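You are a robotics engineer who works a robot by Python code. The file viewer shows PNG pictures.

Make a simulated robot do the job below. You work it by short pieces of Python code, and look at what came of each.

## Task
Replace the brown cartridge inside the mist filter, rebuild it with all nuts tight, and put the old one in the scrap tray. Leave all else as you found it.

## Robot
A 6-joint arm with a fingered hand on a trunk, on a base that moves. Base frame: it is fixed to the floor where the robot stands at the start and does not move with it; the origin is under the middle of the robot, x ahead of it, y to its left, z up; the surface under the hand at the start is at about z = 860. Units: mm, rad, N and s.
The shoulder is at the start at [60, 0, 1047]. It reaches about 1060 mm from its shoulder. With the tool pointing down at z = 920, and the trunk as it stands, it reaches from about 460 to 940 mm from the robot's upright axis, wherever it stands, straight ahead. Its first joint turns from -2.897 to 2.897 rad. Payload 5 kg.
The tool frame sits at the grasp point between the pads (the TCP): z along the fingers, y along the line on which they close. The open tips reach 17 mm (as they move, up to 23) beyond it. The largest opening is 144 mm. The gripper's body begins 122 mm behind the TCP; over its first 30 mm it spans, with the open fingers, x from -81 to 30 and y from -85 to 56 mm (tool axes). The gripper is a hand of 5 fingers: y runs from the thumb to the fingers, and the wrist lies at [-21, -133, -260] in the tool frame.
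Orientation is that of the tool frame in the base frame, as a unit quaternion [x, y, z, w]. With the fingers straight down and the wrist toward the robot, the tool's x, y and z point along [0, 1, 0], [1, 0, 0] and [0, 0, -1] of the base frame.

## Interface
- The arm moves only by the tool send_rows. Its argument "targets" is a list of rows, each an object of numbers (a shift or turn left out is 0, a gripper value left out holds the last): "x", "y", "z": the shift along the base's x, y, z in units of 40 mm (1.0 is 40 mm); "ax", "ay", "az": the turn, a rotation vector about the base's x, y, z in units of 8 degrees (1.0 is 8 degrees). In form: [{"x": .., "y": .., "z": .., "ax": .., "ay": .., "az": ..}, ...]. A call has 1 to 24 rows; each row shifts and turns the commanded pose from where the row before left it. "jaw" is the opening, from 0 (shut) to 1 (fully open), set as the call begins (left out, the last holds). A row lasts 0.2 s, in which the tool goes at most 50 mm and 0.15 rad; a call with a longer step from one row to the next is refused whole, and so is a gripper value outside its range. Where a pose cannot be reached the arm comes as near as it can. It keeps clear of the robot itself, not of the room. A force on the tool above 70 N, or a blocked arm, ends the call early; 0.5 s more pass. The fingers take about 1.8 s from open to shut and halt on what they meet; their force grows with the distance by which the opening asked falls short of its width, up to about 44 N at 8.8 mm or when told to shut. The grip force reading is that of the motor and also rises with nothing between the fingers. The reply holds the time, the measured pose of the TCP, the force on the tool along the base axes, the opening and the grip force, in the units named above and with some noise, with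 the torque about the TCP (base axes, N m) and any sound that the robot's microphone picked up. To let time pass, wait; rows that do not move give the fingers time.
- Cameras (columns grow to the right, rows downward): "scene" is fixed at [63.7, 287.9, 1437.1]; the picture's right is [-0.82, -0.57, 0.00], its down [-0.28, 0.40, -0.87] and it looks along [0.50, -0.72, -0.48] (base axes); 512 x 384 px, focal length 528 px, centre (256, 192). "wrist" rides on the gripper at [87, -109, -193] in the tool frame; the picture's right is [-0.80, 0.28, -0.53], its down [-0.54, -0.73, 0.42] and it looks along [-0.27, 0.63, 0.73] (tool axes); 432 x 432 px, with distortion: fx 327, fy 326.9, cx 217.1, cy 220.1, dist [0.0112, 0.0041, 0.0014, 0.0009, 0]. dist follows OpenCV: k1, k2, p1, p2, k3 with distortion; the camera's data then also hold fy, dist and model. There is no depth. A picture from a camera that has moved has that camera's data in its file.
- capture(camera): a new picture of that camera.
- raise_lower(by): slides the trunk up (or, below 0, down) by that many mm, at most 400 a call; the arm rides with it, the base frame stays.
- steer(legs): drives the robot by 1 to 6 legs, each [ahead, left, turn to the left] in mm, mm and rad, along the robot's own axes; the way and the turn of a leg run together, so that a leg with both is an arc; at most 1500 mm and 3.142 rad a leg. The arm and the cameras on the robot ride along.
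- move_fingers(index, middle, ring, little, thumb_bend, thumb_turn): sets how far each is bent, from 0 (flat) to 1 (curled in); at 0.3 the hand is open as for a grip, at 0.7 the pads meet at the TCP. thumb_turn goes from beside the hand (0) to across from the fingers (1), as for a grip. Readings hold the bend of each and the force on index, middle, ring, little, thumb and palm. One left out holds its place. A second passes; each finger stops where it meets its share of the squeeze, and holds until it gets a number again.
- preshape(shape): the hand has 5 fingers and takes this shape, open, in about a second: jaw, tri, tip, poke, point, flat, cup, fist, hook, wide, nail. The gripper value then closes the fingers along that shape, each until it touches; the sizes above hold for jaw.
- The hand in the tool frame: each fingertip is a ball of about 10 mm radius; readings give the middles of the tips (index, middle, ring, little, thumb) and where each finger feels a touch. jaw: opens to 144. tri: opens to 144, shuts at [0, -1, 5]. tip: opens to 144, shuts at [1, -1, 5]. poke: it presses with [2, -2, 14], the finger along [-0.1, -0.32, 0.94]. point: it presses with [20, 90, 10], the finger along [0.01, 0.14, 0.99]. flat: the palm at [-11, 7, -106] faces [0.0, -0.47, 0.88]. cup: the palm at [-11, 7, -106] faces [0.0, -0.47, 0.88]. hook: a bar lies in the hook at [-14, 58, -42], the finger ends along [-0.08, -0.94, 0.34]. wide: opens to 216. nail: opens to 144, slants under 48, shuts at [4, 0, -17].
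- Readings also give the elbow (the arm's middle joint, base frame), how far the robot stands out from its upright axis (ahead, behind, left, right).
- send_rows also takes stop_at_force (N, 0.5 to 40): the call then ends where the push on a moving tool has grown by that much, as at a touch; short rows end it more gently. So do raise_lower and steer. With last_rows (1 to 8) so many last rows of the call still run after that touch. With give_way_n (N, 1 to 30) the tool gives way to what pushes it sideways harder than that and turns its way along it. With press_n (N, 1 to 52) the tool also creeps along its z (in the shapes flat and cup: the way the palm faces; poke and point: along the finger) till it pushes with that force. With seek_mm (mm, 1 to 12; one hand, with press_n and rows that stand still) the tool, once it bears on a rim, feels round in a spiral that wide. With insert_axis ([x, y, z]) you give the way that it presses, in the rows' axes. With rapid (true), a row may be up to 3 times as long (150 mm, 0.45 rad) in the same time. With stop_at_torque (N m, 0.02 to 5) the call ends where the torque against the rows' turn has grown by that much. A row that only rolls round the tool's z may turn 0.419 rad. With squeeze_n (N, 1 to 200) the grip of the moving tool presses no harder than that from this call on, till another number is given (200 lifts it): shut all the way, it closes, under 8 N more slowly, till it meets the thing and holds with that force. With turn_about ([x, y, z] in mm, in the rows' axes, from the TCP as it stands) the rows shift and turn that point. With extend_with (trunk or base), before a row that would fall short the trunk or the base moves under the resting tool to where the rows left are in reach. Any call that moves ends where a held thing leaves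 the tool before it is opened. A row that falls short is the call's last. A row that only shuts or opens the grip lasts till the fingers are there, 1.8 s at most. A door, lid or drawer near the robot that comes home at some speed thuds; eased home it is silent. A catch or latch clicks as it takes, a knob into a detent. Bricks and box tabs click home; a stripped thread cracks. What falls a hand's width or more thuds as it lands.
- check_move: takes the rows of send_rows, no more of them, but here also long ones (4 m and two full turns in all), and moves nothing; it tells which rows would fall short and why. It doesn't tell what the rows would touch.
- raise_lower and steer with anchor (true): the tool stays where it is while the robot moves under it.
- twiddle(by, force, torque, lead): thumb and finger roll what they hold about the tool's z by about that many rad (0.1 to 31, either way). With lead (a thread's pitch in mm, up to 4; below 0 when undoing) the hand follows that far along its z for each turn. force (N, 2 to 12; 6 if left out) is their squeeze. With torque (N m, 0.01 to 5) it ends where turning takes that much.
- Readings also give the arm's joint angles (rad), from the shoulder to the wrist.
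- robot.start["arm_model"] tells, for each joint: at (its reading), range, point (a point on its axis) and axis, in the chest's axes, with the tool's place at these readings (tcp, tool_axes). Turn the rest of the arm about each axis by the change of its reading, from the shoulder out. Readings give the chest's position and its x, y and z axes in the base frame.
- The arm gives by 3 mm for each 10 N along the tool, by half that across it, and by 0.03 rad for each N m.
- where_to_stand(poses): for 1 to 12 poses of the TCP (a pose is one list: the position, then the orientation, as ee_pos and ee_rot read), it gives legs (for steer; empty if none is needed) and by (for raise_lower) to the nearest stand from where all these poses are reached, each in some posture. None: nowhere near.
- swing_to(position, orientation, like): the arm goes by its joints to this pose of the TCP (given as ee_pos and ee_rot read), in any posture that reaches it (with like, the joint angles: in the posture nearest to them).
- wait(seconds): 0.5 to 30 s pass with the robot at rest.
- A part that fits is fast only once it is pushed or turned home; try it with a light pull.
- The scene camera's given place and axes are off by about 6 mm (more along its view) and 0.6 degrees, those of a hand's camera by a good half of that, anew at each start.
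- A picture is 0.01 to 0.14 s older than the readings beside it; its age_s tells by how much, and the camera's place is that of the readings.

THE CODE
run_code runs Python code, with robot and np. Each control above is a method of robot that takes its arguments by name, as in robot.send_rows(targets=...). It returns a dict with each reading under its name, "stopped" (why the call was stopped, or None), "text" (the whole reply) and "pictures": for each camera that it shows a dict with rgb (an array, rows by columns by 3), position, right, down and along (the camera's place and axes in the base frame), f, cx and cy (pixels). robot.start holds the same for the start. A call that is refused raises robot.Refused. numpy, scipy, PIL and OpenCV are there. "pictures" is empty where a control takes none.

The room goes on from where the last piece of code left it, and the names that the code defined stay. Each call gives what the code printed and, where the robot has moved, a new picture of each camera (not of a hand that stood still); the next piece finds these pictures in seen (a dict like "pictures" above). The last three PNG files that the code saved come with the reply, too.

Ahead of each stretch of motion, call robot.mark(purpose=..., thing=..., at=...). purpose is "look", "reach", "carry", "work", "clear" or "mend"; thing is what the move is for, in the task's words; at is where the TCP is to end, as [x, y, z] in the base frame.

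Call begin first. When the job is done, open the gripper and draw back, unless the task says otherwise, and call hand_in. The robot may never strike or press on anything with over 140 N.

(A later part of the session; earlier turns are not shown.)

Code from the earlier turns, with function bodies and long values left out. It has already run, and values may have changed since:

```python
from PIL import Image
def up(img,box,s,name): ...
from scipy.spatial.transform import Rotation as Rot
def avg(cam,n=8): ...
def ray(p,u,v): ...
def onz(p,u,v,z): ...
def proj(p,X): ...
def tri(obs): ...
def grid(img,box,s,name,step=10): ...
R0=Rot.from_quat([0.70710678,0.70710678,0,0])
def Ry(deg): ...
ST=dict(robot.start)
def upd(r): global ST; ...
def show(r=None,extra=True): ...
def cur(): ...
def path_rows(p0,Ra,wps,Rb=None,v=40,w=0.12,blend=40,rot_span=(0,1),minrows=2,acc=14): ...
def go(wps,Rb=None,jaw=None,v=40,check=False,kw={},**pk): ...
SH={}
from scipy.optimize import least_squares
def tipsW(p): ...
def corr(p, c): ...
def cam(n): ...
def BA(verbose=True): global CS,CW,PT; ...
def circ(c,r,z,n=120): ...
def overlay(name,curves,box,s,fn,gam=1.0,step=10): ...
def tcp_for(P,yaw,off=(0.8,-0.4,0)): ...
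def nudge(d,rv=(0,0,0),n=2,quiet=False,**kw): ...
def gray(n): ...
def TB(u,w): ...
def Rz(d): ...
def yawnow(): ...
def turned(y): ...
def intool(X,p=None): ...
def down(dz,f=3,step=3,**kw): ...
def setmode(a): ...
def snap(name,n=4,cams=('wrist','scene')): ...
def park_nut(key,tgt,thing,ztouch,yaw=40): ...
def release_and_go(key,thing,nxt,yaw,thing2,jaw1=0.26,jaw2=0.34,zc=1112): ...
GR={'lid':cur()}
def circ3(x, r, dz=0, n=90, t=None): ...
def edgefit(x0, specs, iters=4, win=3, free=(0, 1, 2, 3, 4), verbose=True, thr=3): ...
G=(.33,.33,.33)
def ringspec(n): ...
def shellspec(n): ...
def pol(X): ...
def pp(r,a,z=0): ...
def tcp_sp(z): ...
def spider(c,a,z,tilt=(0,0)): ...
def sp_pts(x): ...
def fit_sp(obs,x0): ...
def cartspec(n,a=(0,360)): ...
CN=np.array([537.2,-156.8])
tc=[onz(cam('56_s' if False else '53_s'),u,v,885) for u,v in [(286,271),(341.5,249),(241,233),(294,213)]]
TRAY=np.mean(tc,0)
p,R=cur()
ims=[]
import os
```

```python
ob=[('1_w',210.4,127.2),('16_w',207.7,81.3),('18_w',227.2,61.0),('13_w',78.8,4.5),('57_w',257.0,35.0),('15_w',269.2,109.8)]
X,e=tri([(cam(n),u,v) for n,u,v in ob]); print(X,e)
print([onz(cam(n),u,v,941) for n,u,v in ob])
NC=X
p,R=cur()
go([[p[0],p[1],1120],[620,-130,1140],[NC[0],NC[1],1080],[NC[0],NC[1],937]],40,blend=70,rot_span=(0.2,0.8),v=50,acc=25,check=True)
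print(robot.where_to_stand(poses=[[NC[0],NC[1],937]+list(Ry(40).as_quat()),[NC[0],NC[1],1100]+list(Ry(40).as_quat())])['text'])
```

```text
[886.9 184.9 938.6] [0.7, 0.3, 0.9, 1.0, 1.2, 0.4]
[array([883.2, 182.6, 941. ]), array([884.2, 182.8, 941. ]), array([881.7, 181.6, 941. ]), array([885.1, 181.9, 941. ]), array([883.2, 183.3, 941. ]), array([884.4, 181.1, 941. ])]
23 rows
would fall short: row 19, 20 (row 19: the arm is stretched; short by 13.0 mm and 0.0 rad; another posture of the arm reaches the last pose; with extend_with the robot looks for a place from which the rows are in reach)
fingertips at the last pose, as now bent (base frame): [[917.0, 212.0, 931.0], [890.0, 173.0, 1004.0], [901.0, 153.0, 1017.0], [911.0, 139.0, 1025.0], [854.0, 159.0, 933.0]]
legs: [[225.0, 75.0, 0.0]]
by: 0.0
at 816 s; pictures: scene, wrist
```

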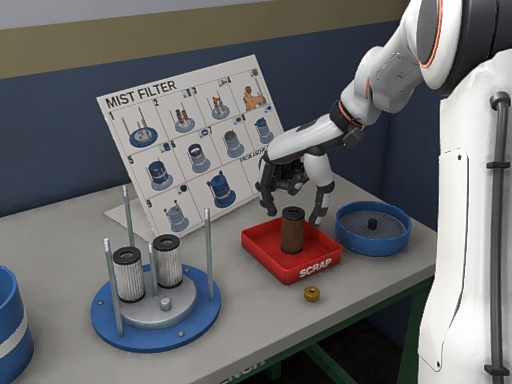

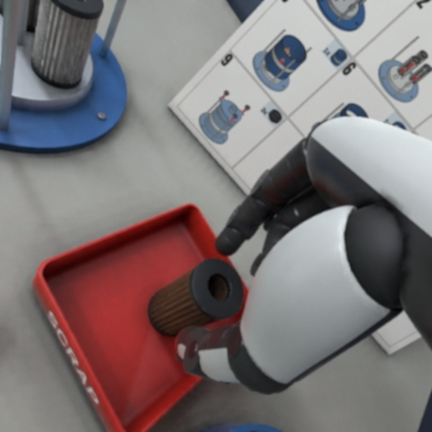

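```python
NC=np.array([884.2,182.6,941])
AM=robot.start['arm_model']
def FK(q):
    T=np.eye(4); pts=[]
    for i in range(7):
        a=np.array(AM['axis'][i]); pt=np.array(AM['point'][i]); pts.append((T@np.r_[pt,1])[:3])
        if np.linalg.norm(a)<.5: continue
        Rm=Rot.from_rotvec(a/np.linalg.norm(a)*(q[i]-AM['at'][i])).as_matrix(); M=np.eye(4);M[:3,:3]=Rm;M[:3,3]=pt-Rm@pt; T=T@M
    ch=np.array(ST['chest position'])
    return (T@np.r_[AM['tcp'],1])[:3]+ch,Rot.from_matrix(T[:3,:3]@np.array(AM['tool_axes']).T),np.array(pts)+ch
def IK(P,R,q0=None):
    q0=np.array(q0 if q0 is not None else ST['joint angles'])
    def f(q):
        p,r,_=FK(q); return np.r_[p-P,200*(r*R.inv()).as_rotvec(),q[2],0.01*(q-q0)]
    s=least_squares(f,q0); return s.x,np.linalg.norm(s.fun[:6])
print(FK(ST['joint angles'])[0],ST['ee_pos'])
for yaw in (5,15,25,35):
    q=[0,0.6,0,1.3,0.4,0.8,-1.3]
    for P in ([780,100,1100],[NC[0],NC[1],1030],[NC[0],NC[1],937]):
        q,e=IK(np.array(P,float),Ry(yaw),q); print(yaw,P,np.round(q,2).tolist(),round(e,1))
go([[p[0],p[1],1120],[620,-130,1140],[790,100,1100],[NC[0],NC[1],1020],[NC[0],NC[1],937]],20,blend=70,rot_span=(0.2,0.8),v=50,acc=25,check=True)
```

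```text
[ 474.8 -428.3  943.7] [474.5, -429.1, 941.4]
5 [780, 100, 1100] [-0.11, 0.42, -0.0, 1.23, -0.28, 0.98, -0.23] 0.0
5 [np.float64(884.2), np.float64(182.6), 1030] [-0.21, 0.89, -0.0, 0.66, -0.4, 1.12, -0.15] 0.0
5 [np.float64(884.2), np.float64(182.6), 937] [-0.21, 0.88, 0.0, 0.89, -0.34, 0.85, -0.04] 0.0
15 [780, 100, 1100] [-0.08, 0.44, -0.0, 1.21, -0.12, 1.01, -0.52] 0.0
15 [np.float64(884.2), np.float64(182.6), 1030] [-0.18, 0.91, 0.0, 0.62, -0.25, 1.14, -0.41] 0.0
15 [np.float64(884.2), np.float64(182.6), 937] [-0.18, 0.9, 0.0, 0.86, -0.15, 0.86, -0.34] 0.0
25 [780, 100, 1100] [-0.04, 0.47, 0.0, 1.16, 0.0, 1.09, -0.8] 0.0
25 [np.float64(884.2), np.float64(182.6), 1030] [-0.15, 0.97, 0.0, 0.51, -0.14, 1.23, -0.67] 0.0
25 [np.float64(884.2), np.float64(182.6), 937] [-0.15, 0.94, -0.0, 0.8, -0.0, 0.93, -0.65] 0.0
35 [780, 100, 1100] [-0.01, 0.52, -0.0, 1.08, 0.08, 1.2, -1.05] 0.0
35 [np.float64(884.2), np.float64(182.6), 1030] [-0.12, 1.14, 0.0, 0.21, -0.11, 1.44, -0.92] 1.5
35 [np.float64(884.2), np.float64(182.6), 937] [-0.12, 1.51, 0.0, -0.27, -0.17, 1.57, -0.94] 0.0
22 rows
every row is in reach
fingertips at the last pose, as now bent (base frame): [[922.0, 198.0, 931.0], [883.0, 171.0, 1004.0], [887.0, 148.0, 1017.0], [891.0, 131.0, 1025.0], [845.0, 169.0, 933.0]]
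at 816 s; pictures: scene, wrist
```

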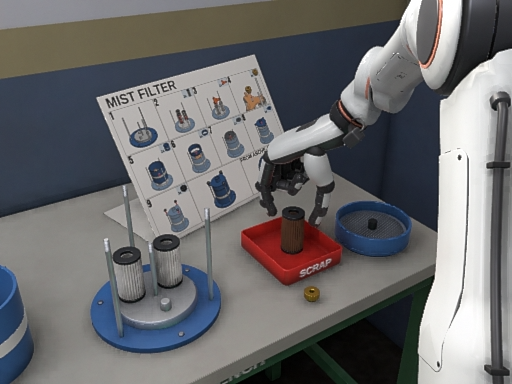

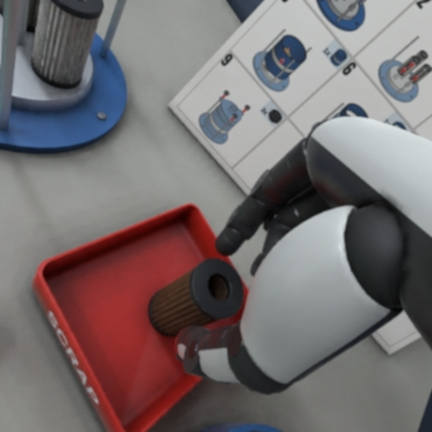

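```python
t=tcp_for([NC[0],NC[1],972],10,(0.3,-0.6,0))
robot.mark(purpose='reach',thing='new cartridge',at=[t[0],t[1],937])
go([[p[0],p[1],1125],[620,-130,1135],[790,100,1100],[t[0],t[1],1030],t],10,blend=70,v=45)
snap('61',4,('wrist',))
cv=[circ(NC,20,941,36),circ(NC,8.7,941,18),circ(NC,20,861,36),tipsW(SH['61_w'])[[0,4]]]
overlay('61_w',cv,(90,200,290,400),5,'a.png',gam=0.7)
```

```text
t 822.5 pos [885.1, 184.4, 971.4] ypr [10.  0. -0.] F [0.7, 1.0, 0.0] T [0.01, 0.02, 0.03] w 59.6 ff 0.1 stop None
   fingers [0.1, 0.0, 0.0, 0.0, 0.0, 0.0] tips [[0.4, 39.7, 6.2], [-12.1, -5.0, -67.0], [-34.6, -10.1, -78.6], [-51.9, -10.8, -88.0], [0.1, -41.6, 4.8]] q [-0.197, 0.871, 0.0, 0.82, -0.265, 0.935, -0.216]
at 823 s; pictures: scene, wrist, a.png
```

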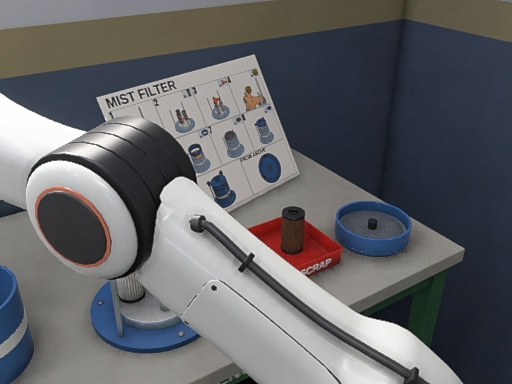

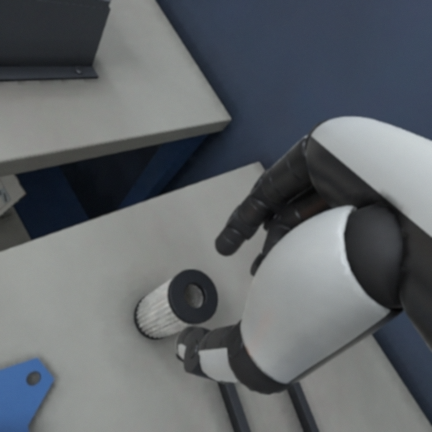

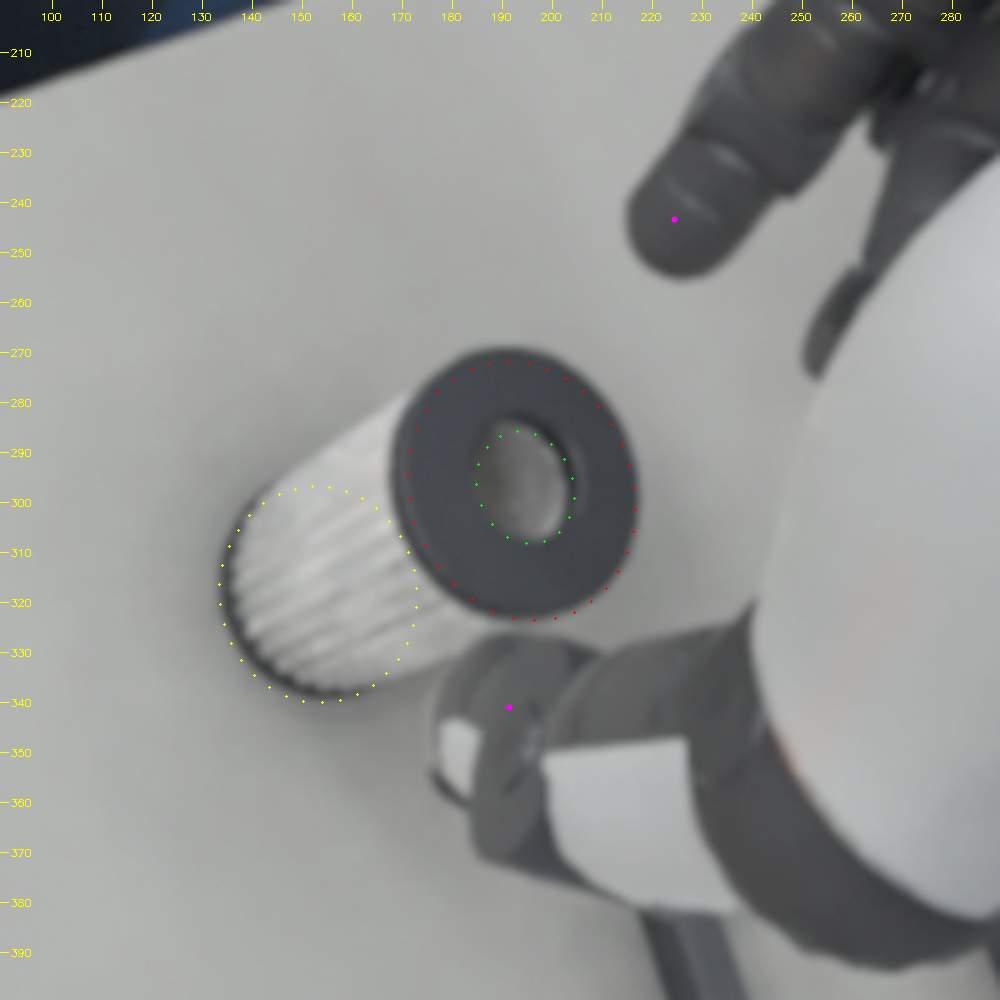

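```python
NC2=onz(cam('61_w'),194.4,295.2,941); print(NC2)
go(tcp_for([NC2[0],NC2[1],937],10,(0.3,-0.8,0)),10,v=12,jaw=0.39,kw=dict(stop_at_force=4))
snap('62',3,('wrist',))
if not ST['stopped']:
    r=nudge([0,0,0],n=1,jaw=0.0,squeeze_n=18); print(r['touch'])
    GR['new']=cur(); snap('63',4,('wrist',))
    grid((255*(SH['63_w']['rgb']/255.)**.7).astype(np.uint8),(90,220,270,400),6,'b.png')
    grid((255*(SH['58_w']['rgb']/255.)**.7).astype(np.uint8),(90,220,270,400),6,'a.png')
```

```text
[885.1 183.5 941. ]
t 824.4 pos [884.5, 182.4, 939.0] ypr [10.  0. -0.] F [0.5, 0.2, 0.1] T [-0.02, 0.0, -0.01] w 56.7 ff 0.1 stop None
   fingers [0.0, 0.0, 0.0, 0.0, 0.1, 0.0] tips [[0.6, 37.8, 4.7], [-12.5, -6.3, -67.4], [-34.6, -10.1, -78.6], [-50.7, -11.0, -87.7], [0.2, -39.9, 4.0]] q [-0.194, 0.885, 0.0, 0.88, -0.239, 0.85, -0.194]
t 826.1 pos [885.4, 182.3, 937.9] ypr [10.  0. -0.] F [-0.8, -0.4, -0.1] T [0.0, 0.01, -0.03] w 40.4 ff 17.6 stop None
   fingers [15.2, 0.0, 0.1, 0.0, 15.2, 0.0] tips [[0.7, 28.7, 5.2], [-11.8, -5.8, -74.3], [-35.5, -10.4, -86.3], [-50.8, -9.5, -93.4], [-0.3, -27.4, 3.6]] q [-0.195, 0.887, 0.0, 0.878, -0.241, 0.85, -0.192]
[[1.2, 22.2, 4.8], None, None, None, [0.1, -20.2, 4.2]]
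at 826 s; pictures: scene, wrist, b.png, a.png
```

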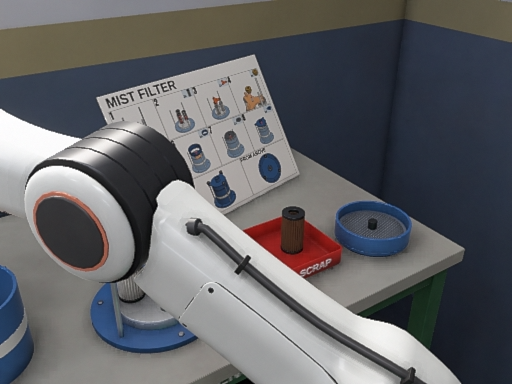

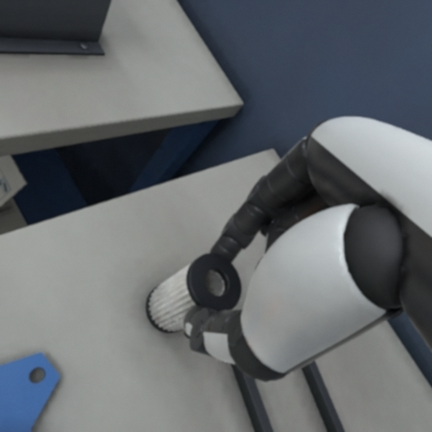

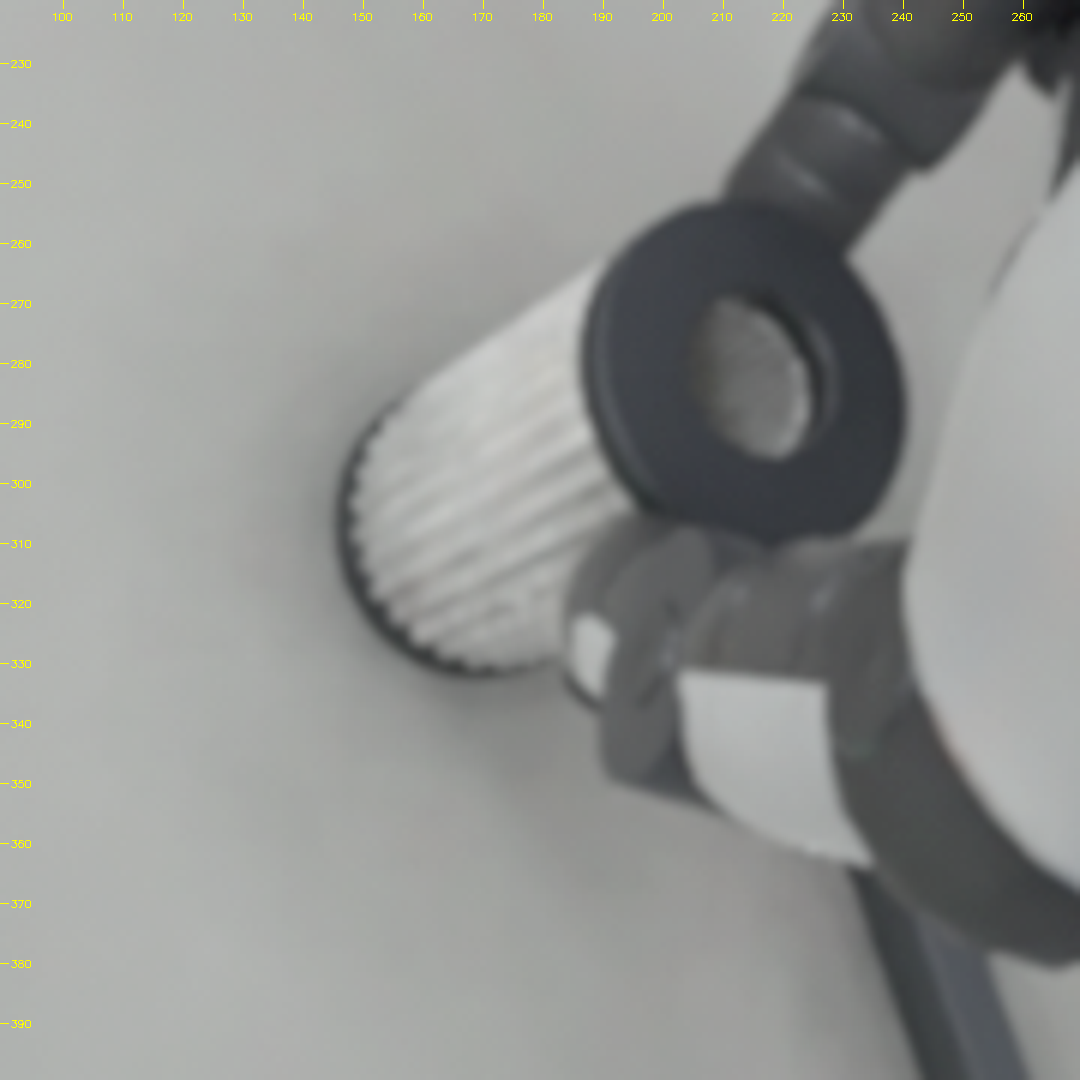

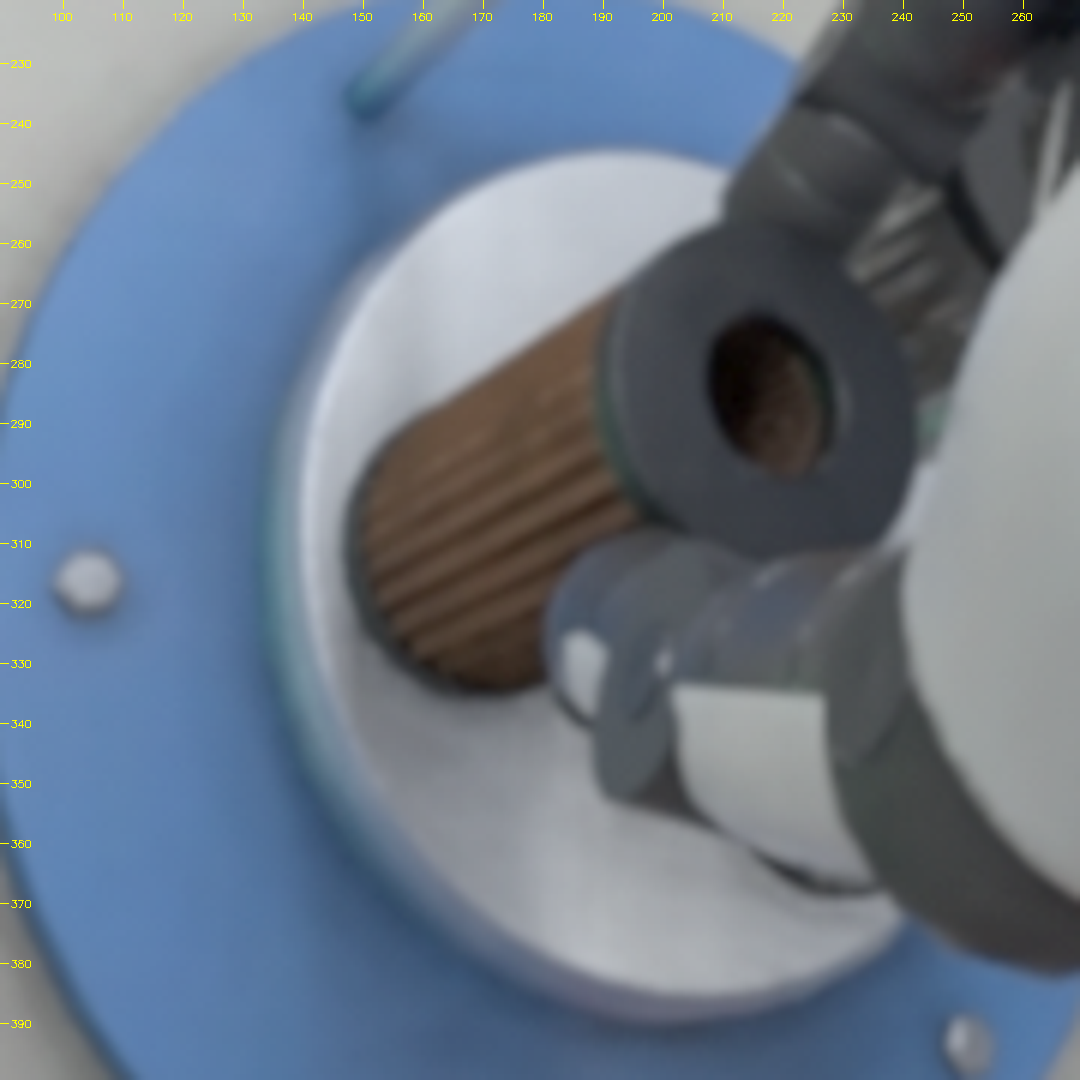

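```python
p,R=cur()
NOFF=np.array([0.3,1.0,0])
t=tcp_for([CN[0],CN[1],985],38,NOFF)
robot.mark(purpose='carry',thing='new cartridge',at=[t[0],t[1],962])
go([[p[0],p[1],1020],[800,105,1115],[t[0]+30,t[1]+60,1160],[t[0],t[1],1150],[t[0],t[1],1060]],38,blend=50,rot_span=(0.3,0.8))
go(t,38,v=16)
snap('64',8)
grid((255*(SH['64_s']['rgb']/255.)**.7).astype(np.uint8),(100,200,220,340),8,'a.png')
grid((255*(SH['64_w']['rgb']/255.)**.7).astype(np.uint8),(90,220,270,400),6,'b.png')
```

```text
t 831.2 pos [535.3, -158.1, 1059.5] ypr [38.  0. -0.] F [0.6, 0.9, -0.9] T [0.0, 0.0, 0.0] w 38.5 ff 17.9 stop None
   fingers [15.4, 0.0, 0.0, 0.0, 15.4, 0.1] tips [[0.8, 29.2, 4.7], [-11.4, -2.6, -82.8], [-36.1, -6.4, -93.0], [-51.6, -8.4, -99.4], [1.3, -26.9, 4.4]] q [0.59, 0.049, 0.0, 1.808, 0.291, 1.363, -1.881]
t 832.8 pos [537.8, -156.5, 984.6] ypr [38.  0. -0.] F [0.5, -0.6, 0.0] T [0.0, -0.02, -0.02] w 38.8 ff 18.3 stop None
   fingers [15.6, 0.1, 0.2, 0.0, 15.6, 0.0] tips [[0.8, 29.2, 4.7], [-11.4, -2.6, -82.8], [-36.1, -6.4, -93.0], [-51.6, -8.4, -99.4], [1.3, -26.9, 4.4]] q [0.586, 0.112, 0.0, 1.923, 0.41, 1.194, -1.951]
at 833 s; pictures: scene, wrist, a.png, b.png
```

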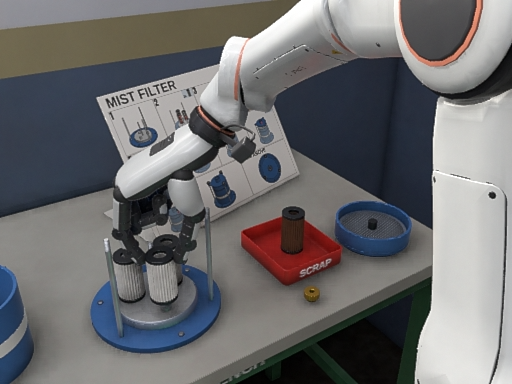

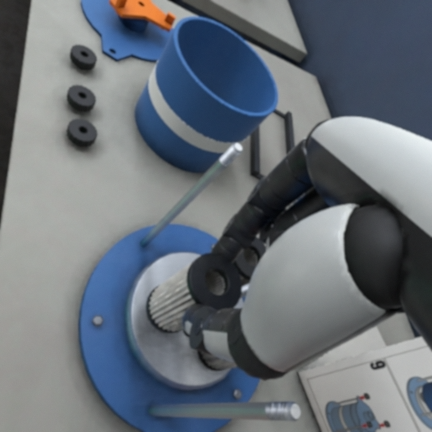

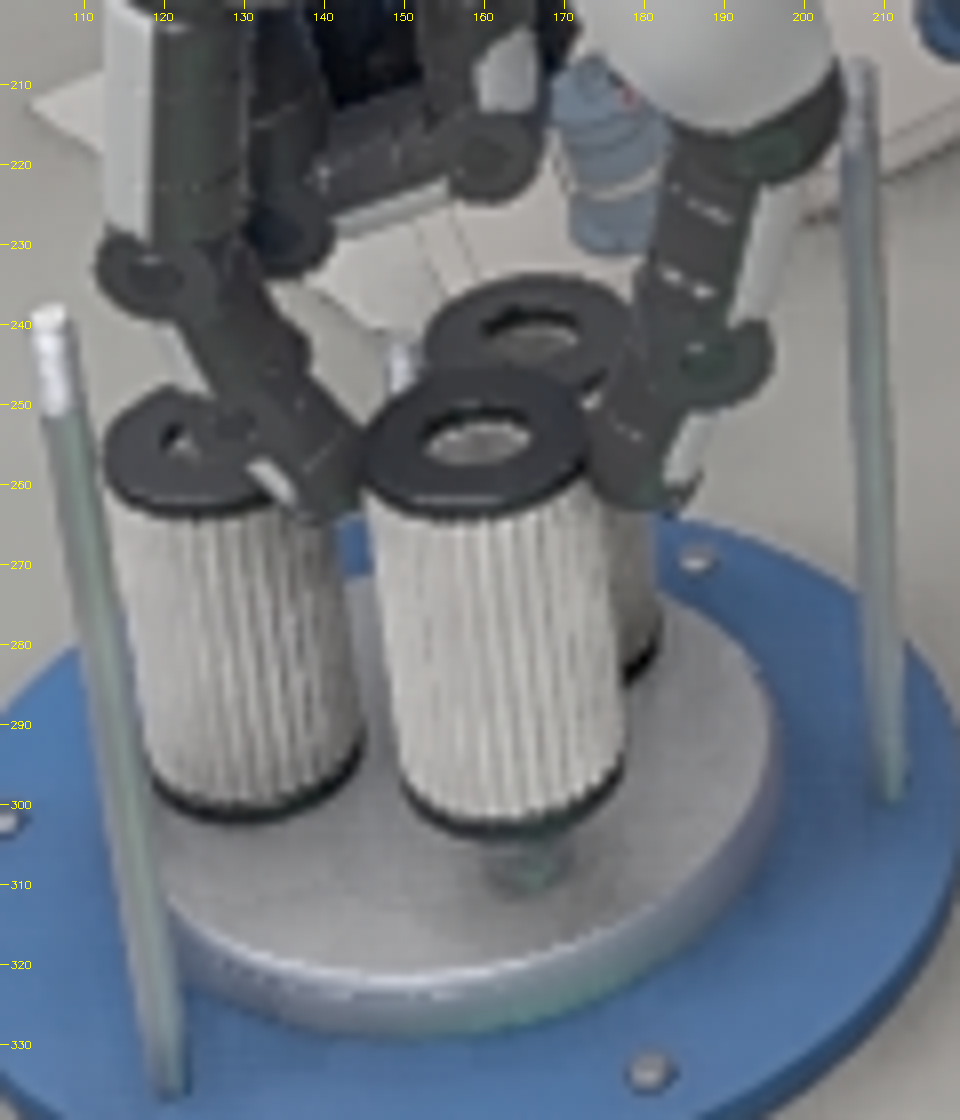

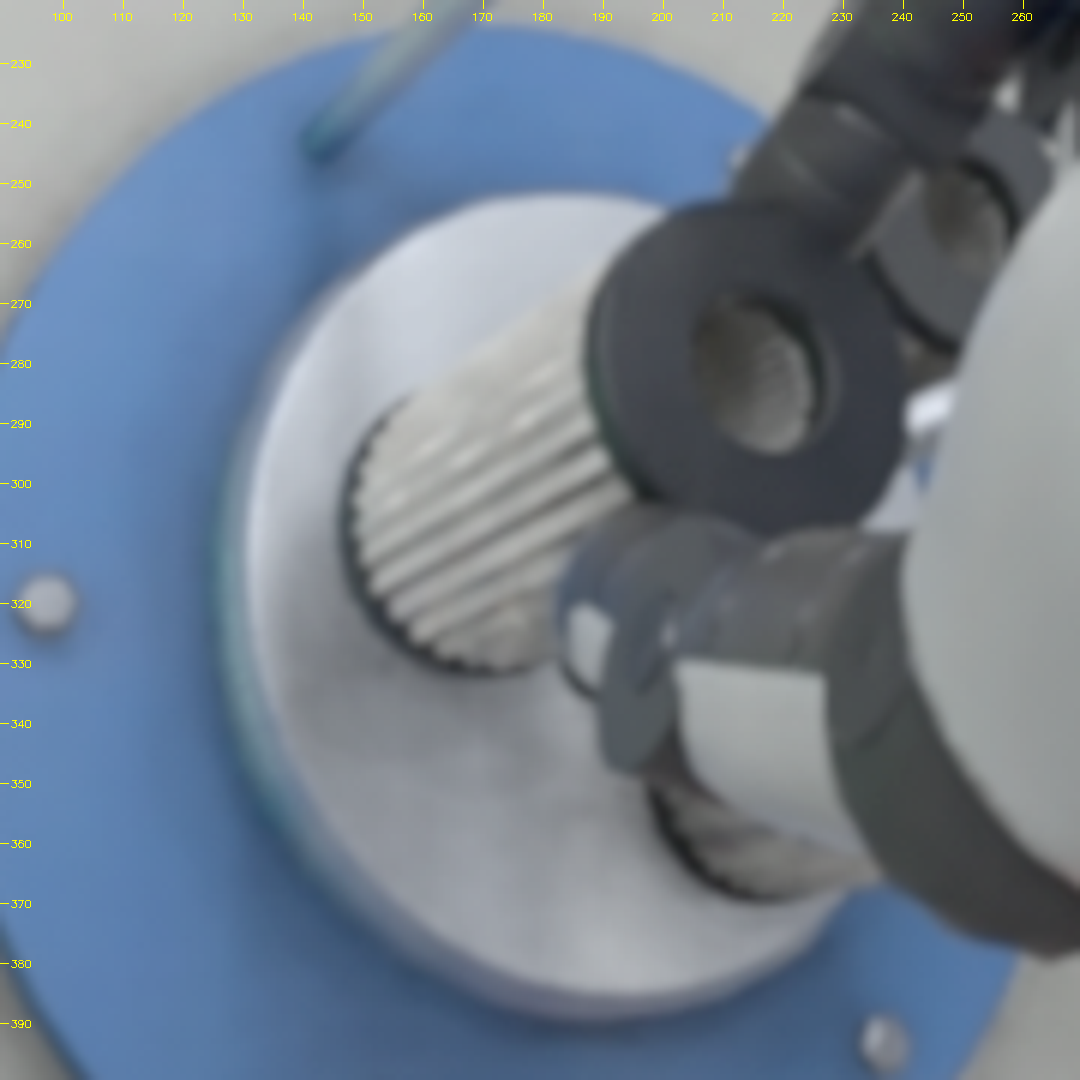

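```python
def foot(n,z,free=(0,1,2),ns=None): return edgefit([CN[0],CN[1],z,0,0],[((ns or n)+'_s',20,0,(70,215),1,G),(n+'_w',20,0,(90,225),1,G)],free=free,win=3)
f0=foot('58',885); f0b=foot('57',885); f1=foot('59',915); f2=foot('64',907)
f0=foot('58',885,(0,1)); f0b=foot('57',885,(0,1)); f1=foot('59',915.4,(0,1)); f2=foot('64',907.7,(0,1))
print(onz(cam('60_s'),164.6,300.0,897),onz(cam('60_s'),165.3,306.8,885))
```

```text
fit [536.8, -158.3, 883.0, 0.0, 0.0] n [33, 34] med 0.29
fit [537.5, -157.1, 883.8, 0.0, 0.0] n [37, 34] med 0.2
fit [537.2, -158.5, 914.2, 0.0, 0.0] n [32, 34] med 0.21
fit [536.3, -155.3, 908.1, 0.0, 0.0] n [37, 34] med 0.29
fit [536.0, -158.1, 885.0, 0.0, 0.0] n [32, 34] med 0.25
fit [536.9, -156.9, 885.0, 0.0, 0.0] n [37, 34] med 0.31
fit [536.6, -158.4, 915.4, 0.0, 0.0] n [30, 34] med 0.29
fit [536.5, -155.4, 907.7, 0.0, 0.0] n [37, 34] med 0.3
[ 539.2 -158.7  897. ] [ 537.8 -157.4  885. ]
at 833 s; pictures: none, as the robot has not moved
```

```python
nudge([0.5,-2.3,-5],n=2,stop_at_force=3)
r=down(22,3.5,2)
snap('65',6)
f=foot('65',ST['ee_pos'][2]-77)
grid((255*(SH['65_s']['rgb']/255.)**.7).astype(np.uint8),(100,200,220,340),8,'a.png')
```

```text
t 833.6 pos [539.8, -160.9, 978.5] ypr [38.  -0.1  0.1] F [0.2, 0.0, -0.3] T [0.02, 0.0, -0.02] w 39.3 ff 18.0 stop None
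   fingers [15.4, 0.1, 0.0, 0.0, 15.3, 0.1] tips [[0.8, 29.2, 4.7], [-11.4, -2.6, -82.8], [-36.1, -6.4, -93.0], [-51.6, -8.4, -99.4], [0.2, -27.6, 2.9]] q [0.592, 0.122, 0.0, 1.923, 0.417, 1.187, -1.96]
t 835.0 pos [540.8, -160.2, 974.9] ypr [38.  0. -0.] F [0.3, 0.4, 0.9] T [0.0, -0.01, -0.01] w 39.6 ff 18.3 stop stopped in row 5: the force on the tool changed by as much as was asked; the commanded pose now lies on the row's line, as far along as the tool got
   fingers [15.8, 0.1, 0.0, 0.0, 15.8, 0.1] tips [[0.8, 29.2, 4.7], [-11.4, -2.6, -82.8], [-36.1, -6.4, -93.0], [-51.6, -8.4, -99.4], [-0.3, -27.2, 2.7]] q [0.59, 0.127, 0.0, 1.929, 0.426, 1.176, -1.965]
fit [538.1, -160.0, 898.2, 0.0, 0.0] n [34, 34] med 0.29
at 835 s; pictures: scene, wrist, a.png
```

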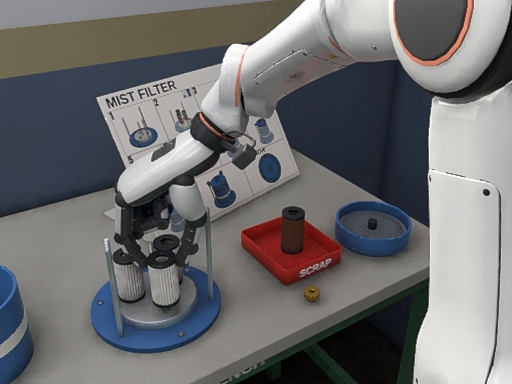

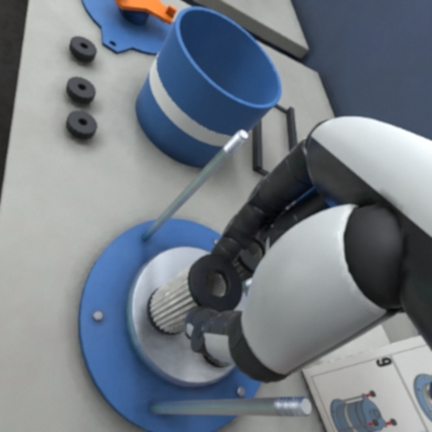

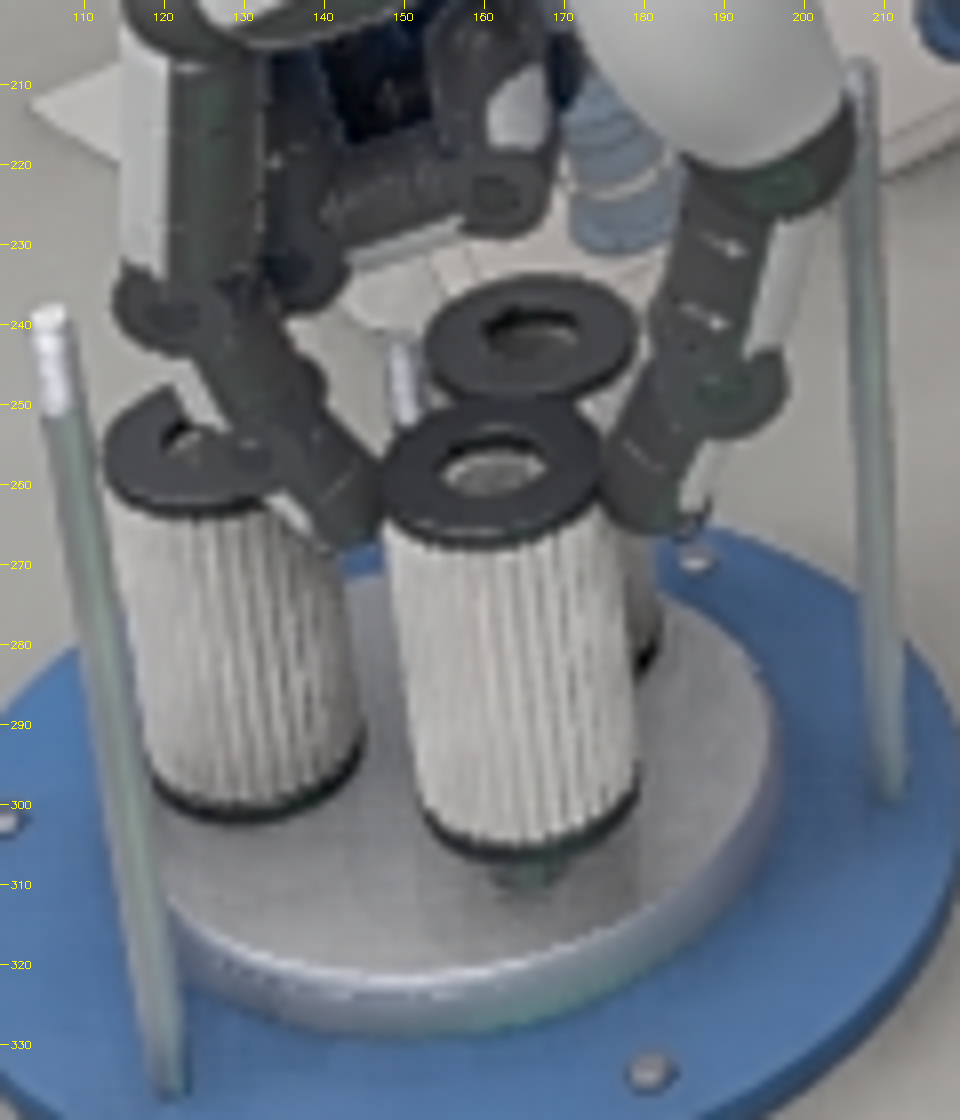

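```python
nudge([-1.6,2.0,0.5],n=2)
snap('66',4); f=foot('66',ST['ee_pos'][2]-77)
if np.hypot(f[0]-536.9,f[1]+157.6)<1.5:
    r=down(16,3.5,2)
    snap('67',6); f=foot('67',ST['ee_pos'][2]-77)
```

```text
t 835.7 pos [536.9, -156.4, 973.8] ypr [38.  0. -0.] F [0.2, -0.2, 0.3] T [0.0, -0.01, 0.0] w 39.1 ff 18.1 stop None
   fingers [15.1, 0.0, 0.0, 0.0, 15.0, 0.1] tips [[0.8, 29.2, 4.7], [-11.4, -2.6, -82.8], [-36.1, -6.4, -93.0], [-51.6, -8.4, -99.4], [0.3, -27.5, 3.9]] q [0.588, 0.122, 0.0, 1.937, 0.428, 1.173, -1.965]
fit [535.0, -157.0, 897.8, 0.0, 0.0] n [37, 34] med 0.29
at 836 s; pictures: scene, wrist
```

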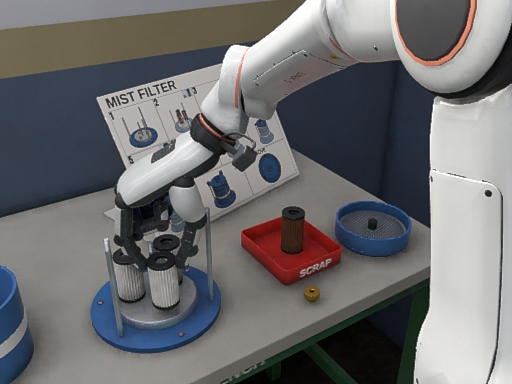

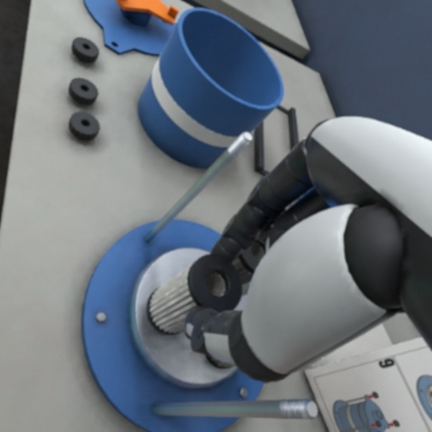

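```python
nudge([0.7,-0.2,-1],n=1,quiet=True)
r=down(15,4,2)
snap('67',6); f=foot('67',ST['ee_pos'][2]-77)
grid((255*(SH['67_s']['rgb']/255.)**.7).astype(np.uint8),(100,200,220,340),8,'a.png')
```

```text
t 838.7 pos [537.3, -158.0, 961.9] ypr [38.  -0.1  0.1] F [0.7, 0.8, -0.3] T [0.02, -0.08, -0.05] w 38.9 ff 18.0 stop stopped in row 8: the force on the tool changed by as much as was asked; the commanded pose now lies on the row's line, as far along as the tool got
   fingers [15.6, 0.0, 0.1, 0.0, 14.9, 0.1] tips [[0.8, 29.2, 4.7], [-11.4, -2.6, -82.8], [-36.1, -6.4, -93.0], [-51.6, -8.4, -99.4], [1.0, -28.0, 3.4]] q [0.59, 0.136, 0.0, 1.955, 0.454, 1.145, -1.984]
fit [536.2, -157.2, 884.1, 0.0, 0.0] n [36, 32] med 0.2
at 839 s; pictures: scene, wrist, a.png
```

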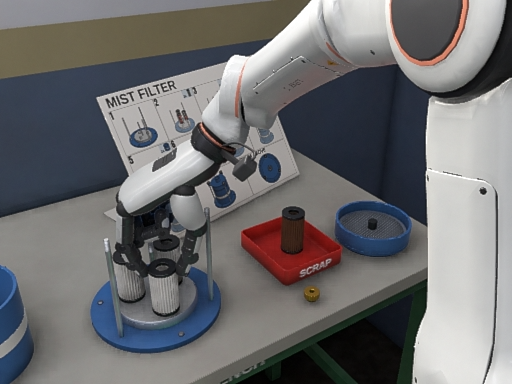

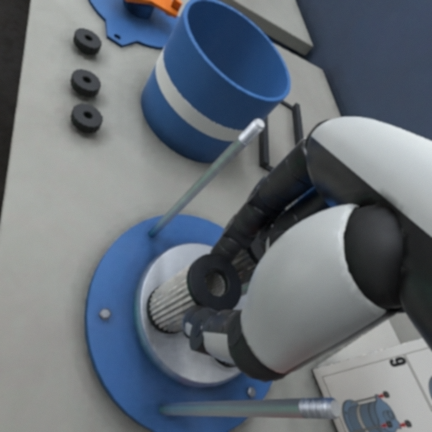

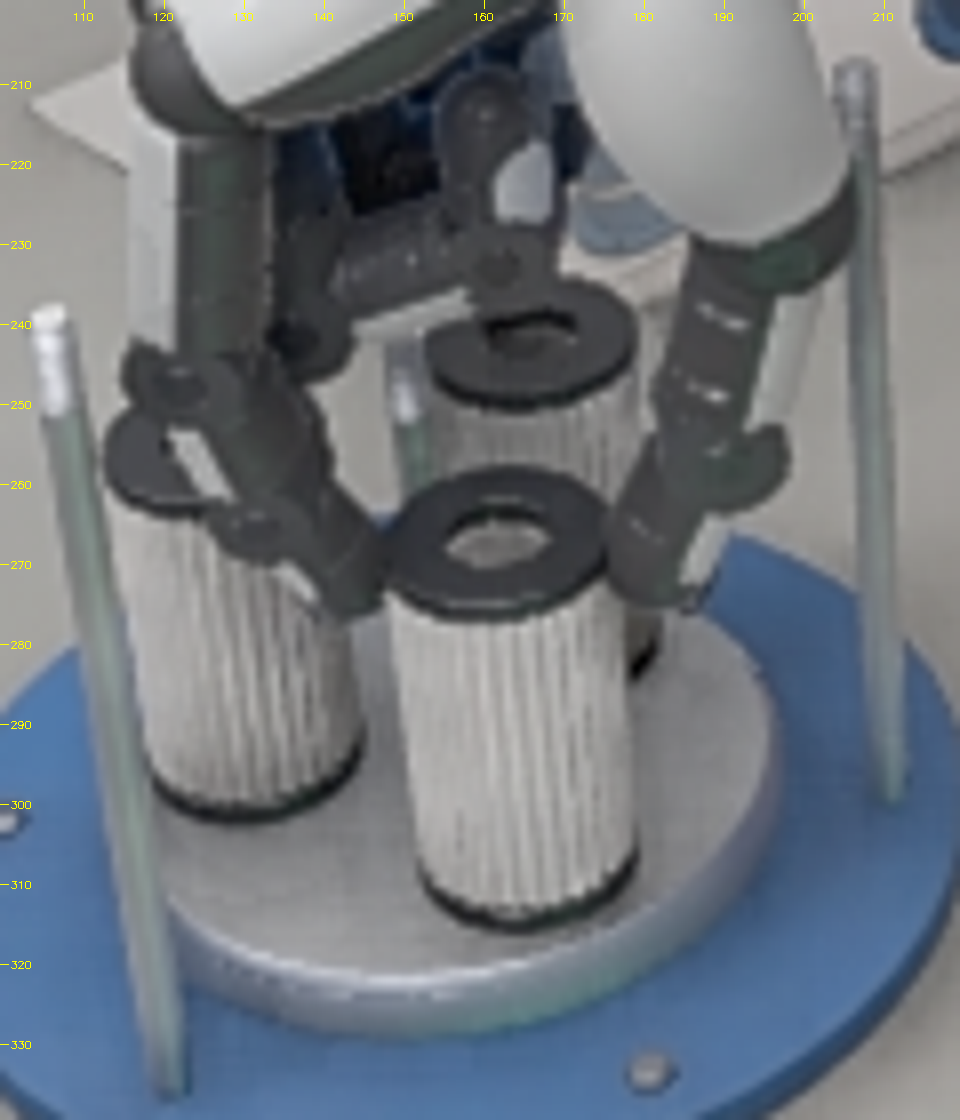

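```python
def fit_sp2(obs,x0,free):
    x=np.array(x0,float); free=list(free)
    def f(v):
        y=x.copy(); y[free]=v
        return np.concatenate([proj(cam(n),sp_pts(y)[i])[0]-[u,w] for n,i,u,w in obs])
    s=least_squares(f,x[free]); x[free]=s.x; print('spider',x,'rms',np.sqrt(np.mean(s.fun**2)).round(2)); return x
g=lambda X,Y:(60+X/4-.5,160+Y/4-.5)
xs=fit_sp2([('56_w',1,*g(418,194)),('56_w',2,*g(393,386)),('56_w',3,*g(230,538)),('56_w',4,*g(322,683)),('56_w',5,*g(537,590)),('56_w',8,*g(610,392)),('56_w',0,*g(538,210))],[706,253,897.3,0,0,80],(0,1,5))
p,R=cur()
robot.mark(purpose='clear',thing='new cartridge',at=[p[0],p[1],p[2]+60])
nudge([0,0,0],n=1,jaw=0.38)
ysp=xs[5]-30
Rg2=Rz(ysp)*Rot.from_euler('y',-2,degrees=True)*R0
def tcp_sp2(z): return tcp_for([xs[0],xs[1],z],Rg2,(18.0,-0.5,5))
t=tcp_sp2(920)
robot.mark(purpose='reach',thing='orange cartridge clamp',at=list(tcp_sp2(895)))
go([p[0],p[1],1000],None,v=14,kw=dict(stop_at_force=5))
go([[p[0],p[1],1125],[t[0]-20,t[1]-60,1085],[t[0],t[1],1040],t],Rg2,blend=45,rot_span=(0.25,0.8),jaw=0.41)
snap('68',6)
overlay('68_w',[spider(xs,xs[5],897.3),tipsW(SH['68_w'])[[0,4]]],(90,200,270,380),6,'a.png',gam=0.7)
grid((255*(SH['68_s']['rgb']/255.)**.7).astype(np.uint8),(100,220,220,340),8,'b.png')
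```

```text
spider [707.6 251.2 897.3   0.    0.   79.7] rms 0.53
t 840.2 pos [537.4, -157.6, 961.5] ypr [38.  0. -0.] F [0.2, -0.3, 0.0] T [0.01, -0.03, -0.02] w 55.8 ff 0.0 stop None
   fingers [0.1, 0.0, 0.1, 0.0, 0.1, 0.1] tips [[0.4, 37.1, 5.7], [-11.9, -5.2, -67.7], [-35.9, -9.0, -80.8], [-52.2, -10.6, -89.8], [0.4, -38.1, 4.2]] q [0.588, 0.138, 0.0, 1.955, 0.452, 1.143, -1.983]
t 842.1 pos [538.0, -159.7, 998.9] ypr [38.  -0.1  0.1] F [0.6, 0.5, 0.8] T [0.01, 0.0, 0.0] w 55.3 ff 0.0 stop None
   fingers [0.0, 0.1, 0.0, 0.0, 0.0, 0.1] tips [[0.4, 37.1, 5.7], [-12.5, -5.3, -66.6], [-35.8, -9.4, -78.6], [-52.7, -12.2, -88.0], [0.4, -38.1, 4.2]] q [0.59, 0.096, 0.0, 1.904, 0.387, 1.225, -1.937]
t 847.3 pos [722.0, 240.2, 925.2] ypr [49.6 -1.6  1.3] F [-0.9, 0.4, 0.0] T [0.03, 0.01, 0.01] w 58.3 ff 0.0 stop None
   fingers [0.0, 0.1, 0.0, 0.0, 0.0, 0.0] tips [[-0.4, 39.2, 5.3], [-12.5, -5.3, -66.6], [-35.8, -9.4, -78.6], [-52.7, -12.2, -88.0], [-0.2, -40.0, 4.0]] q [-0.201, 0.527, 0.0, 1.515, 0.497, 0.754, -1.33]
at 847 s; pictures: scene, wrist, a.png, b.png
```

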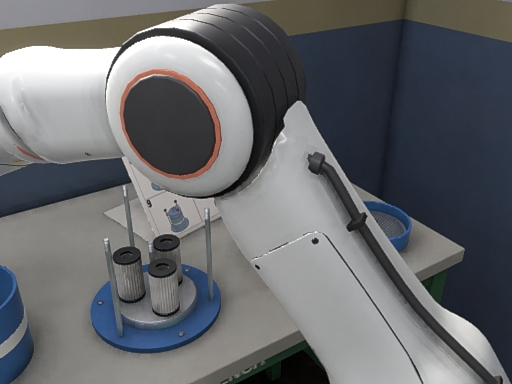

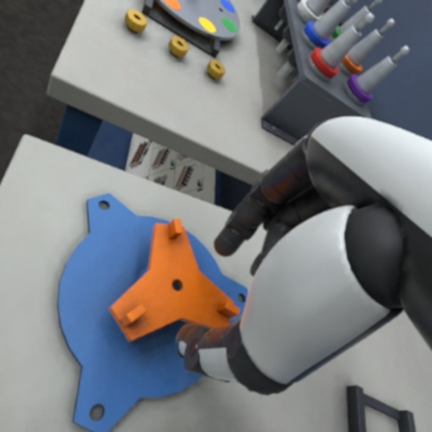

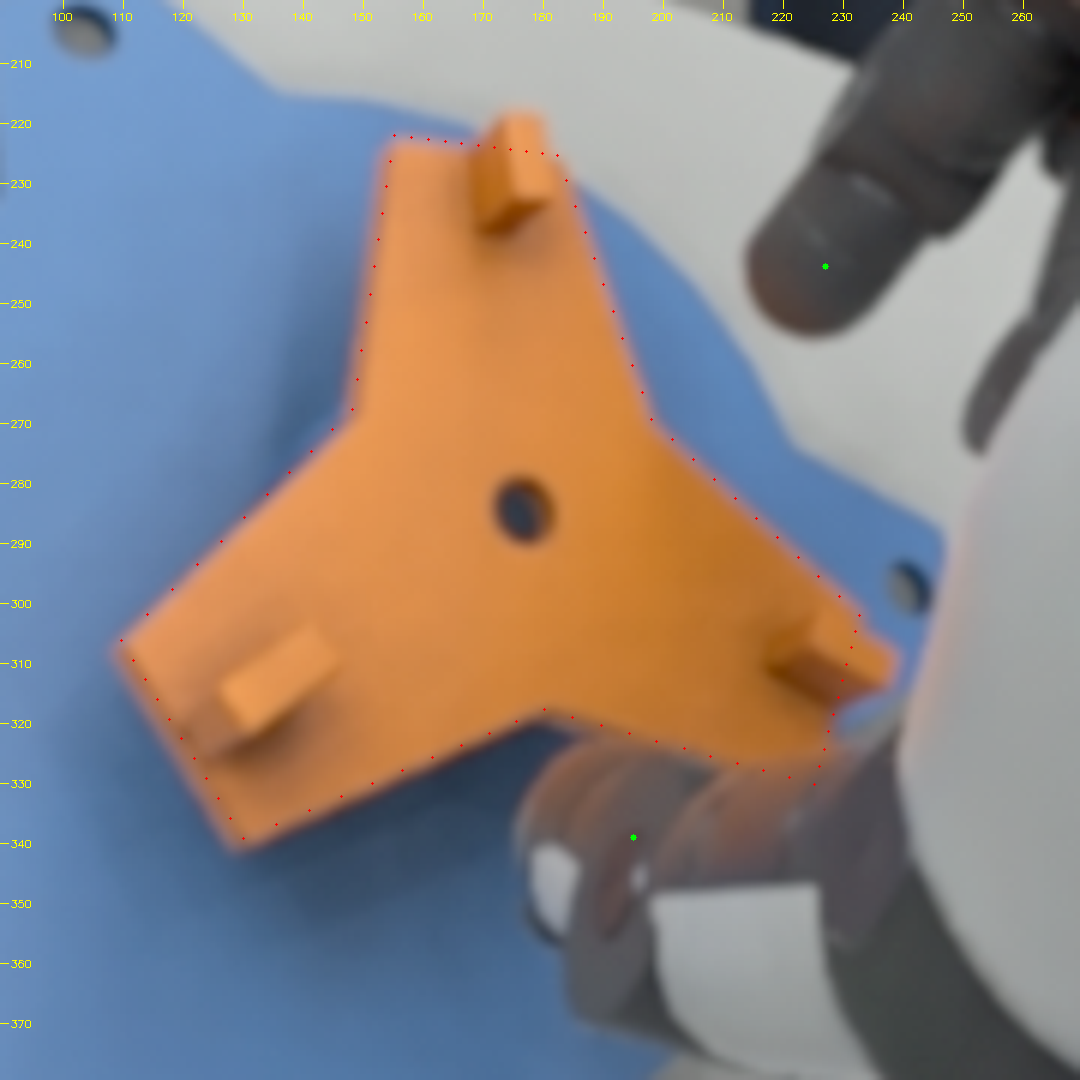

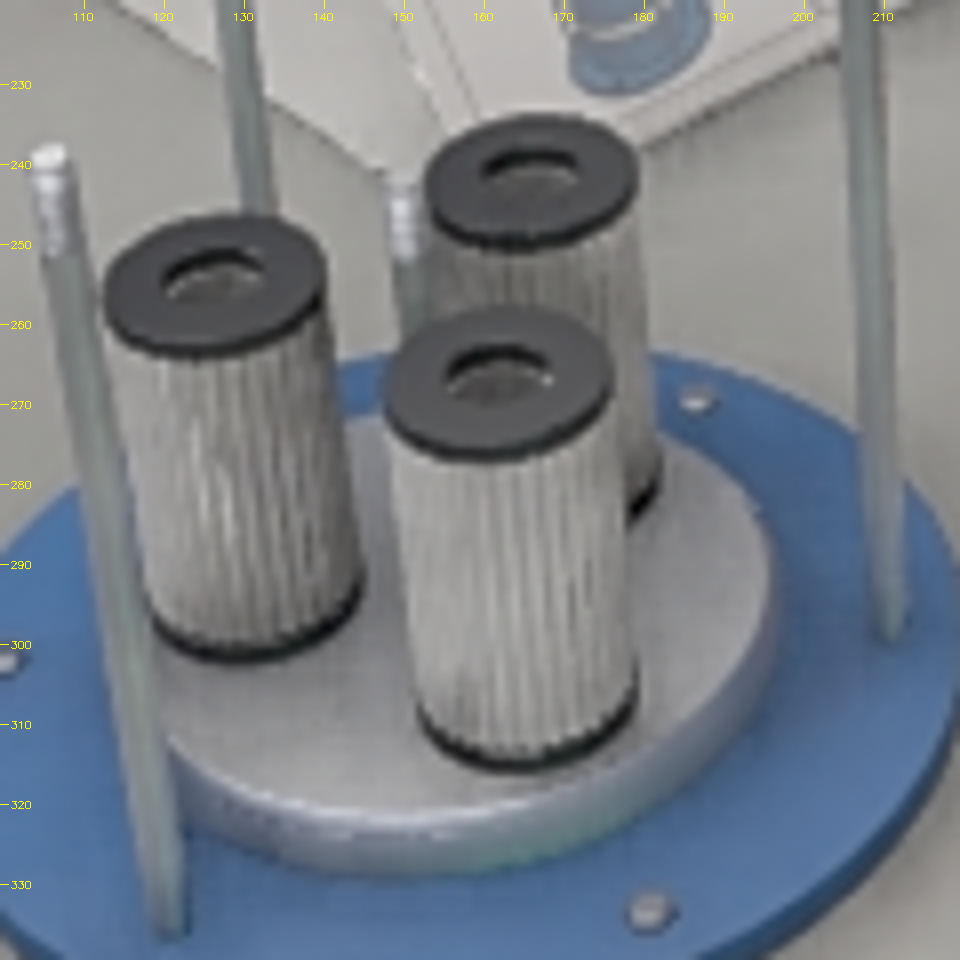

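```python
q=SH['55_w']; print(q['ee_pos']+Rot.from_quat(q['ee_rot']).apply([[4.3,18.1,5.6],[3.0,-20.0,4.2]]))
go(tcp_sp2(894.6),Rg2,v=10,kw=dict(stop_at_force=4))
snap('69',3,('wrist',)); print(tipsW(SH['69_w'])[[0,4]])
overlay('69_w',[spider(xs,xs[5],897.3),tipsW(SH['69_w'])[[0,4]]],(90,200,270,380),6,'a.png',gam=0.7)
```

```text
[[733.4 256.4 894.3]
 [709.9 226.3 894.3]]
t 848.9 pos [720.8, 240.6, 898.3] ypr [50.1 -1.1  1.7] F [-0.4, 0.1, 0.3] T [0.0, 0.01, -0.03] w 58.3 ff 0.0 stop None
   fingers [0.0, 0.1, 0.0, 0.1, 0.0, 0.0] tips [[-0.4, 39.2, 5.3], [-12.5, -5.3, -66.6], [-35.8, -9.4, -78.6], [-52.7, -12.2, -88.0], [-0.2, -40.0, 4.0]] q [-0.195, 0.559, 0.0, 1.532, 0.56, 0.728, -1.389]
[[746.3 270.6 894.4]
 [695.4 209.9 892.9]]
at 849 s; pictures: scene, wrist, a.png
```

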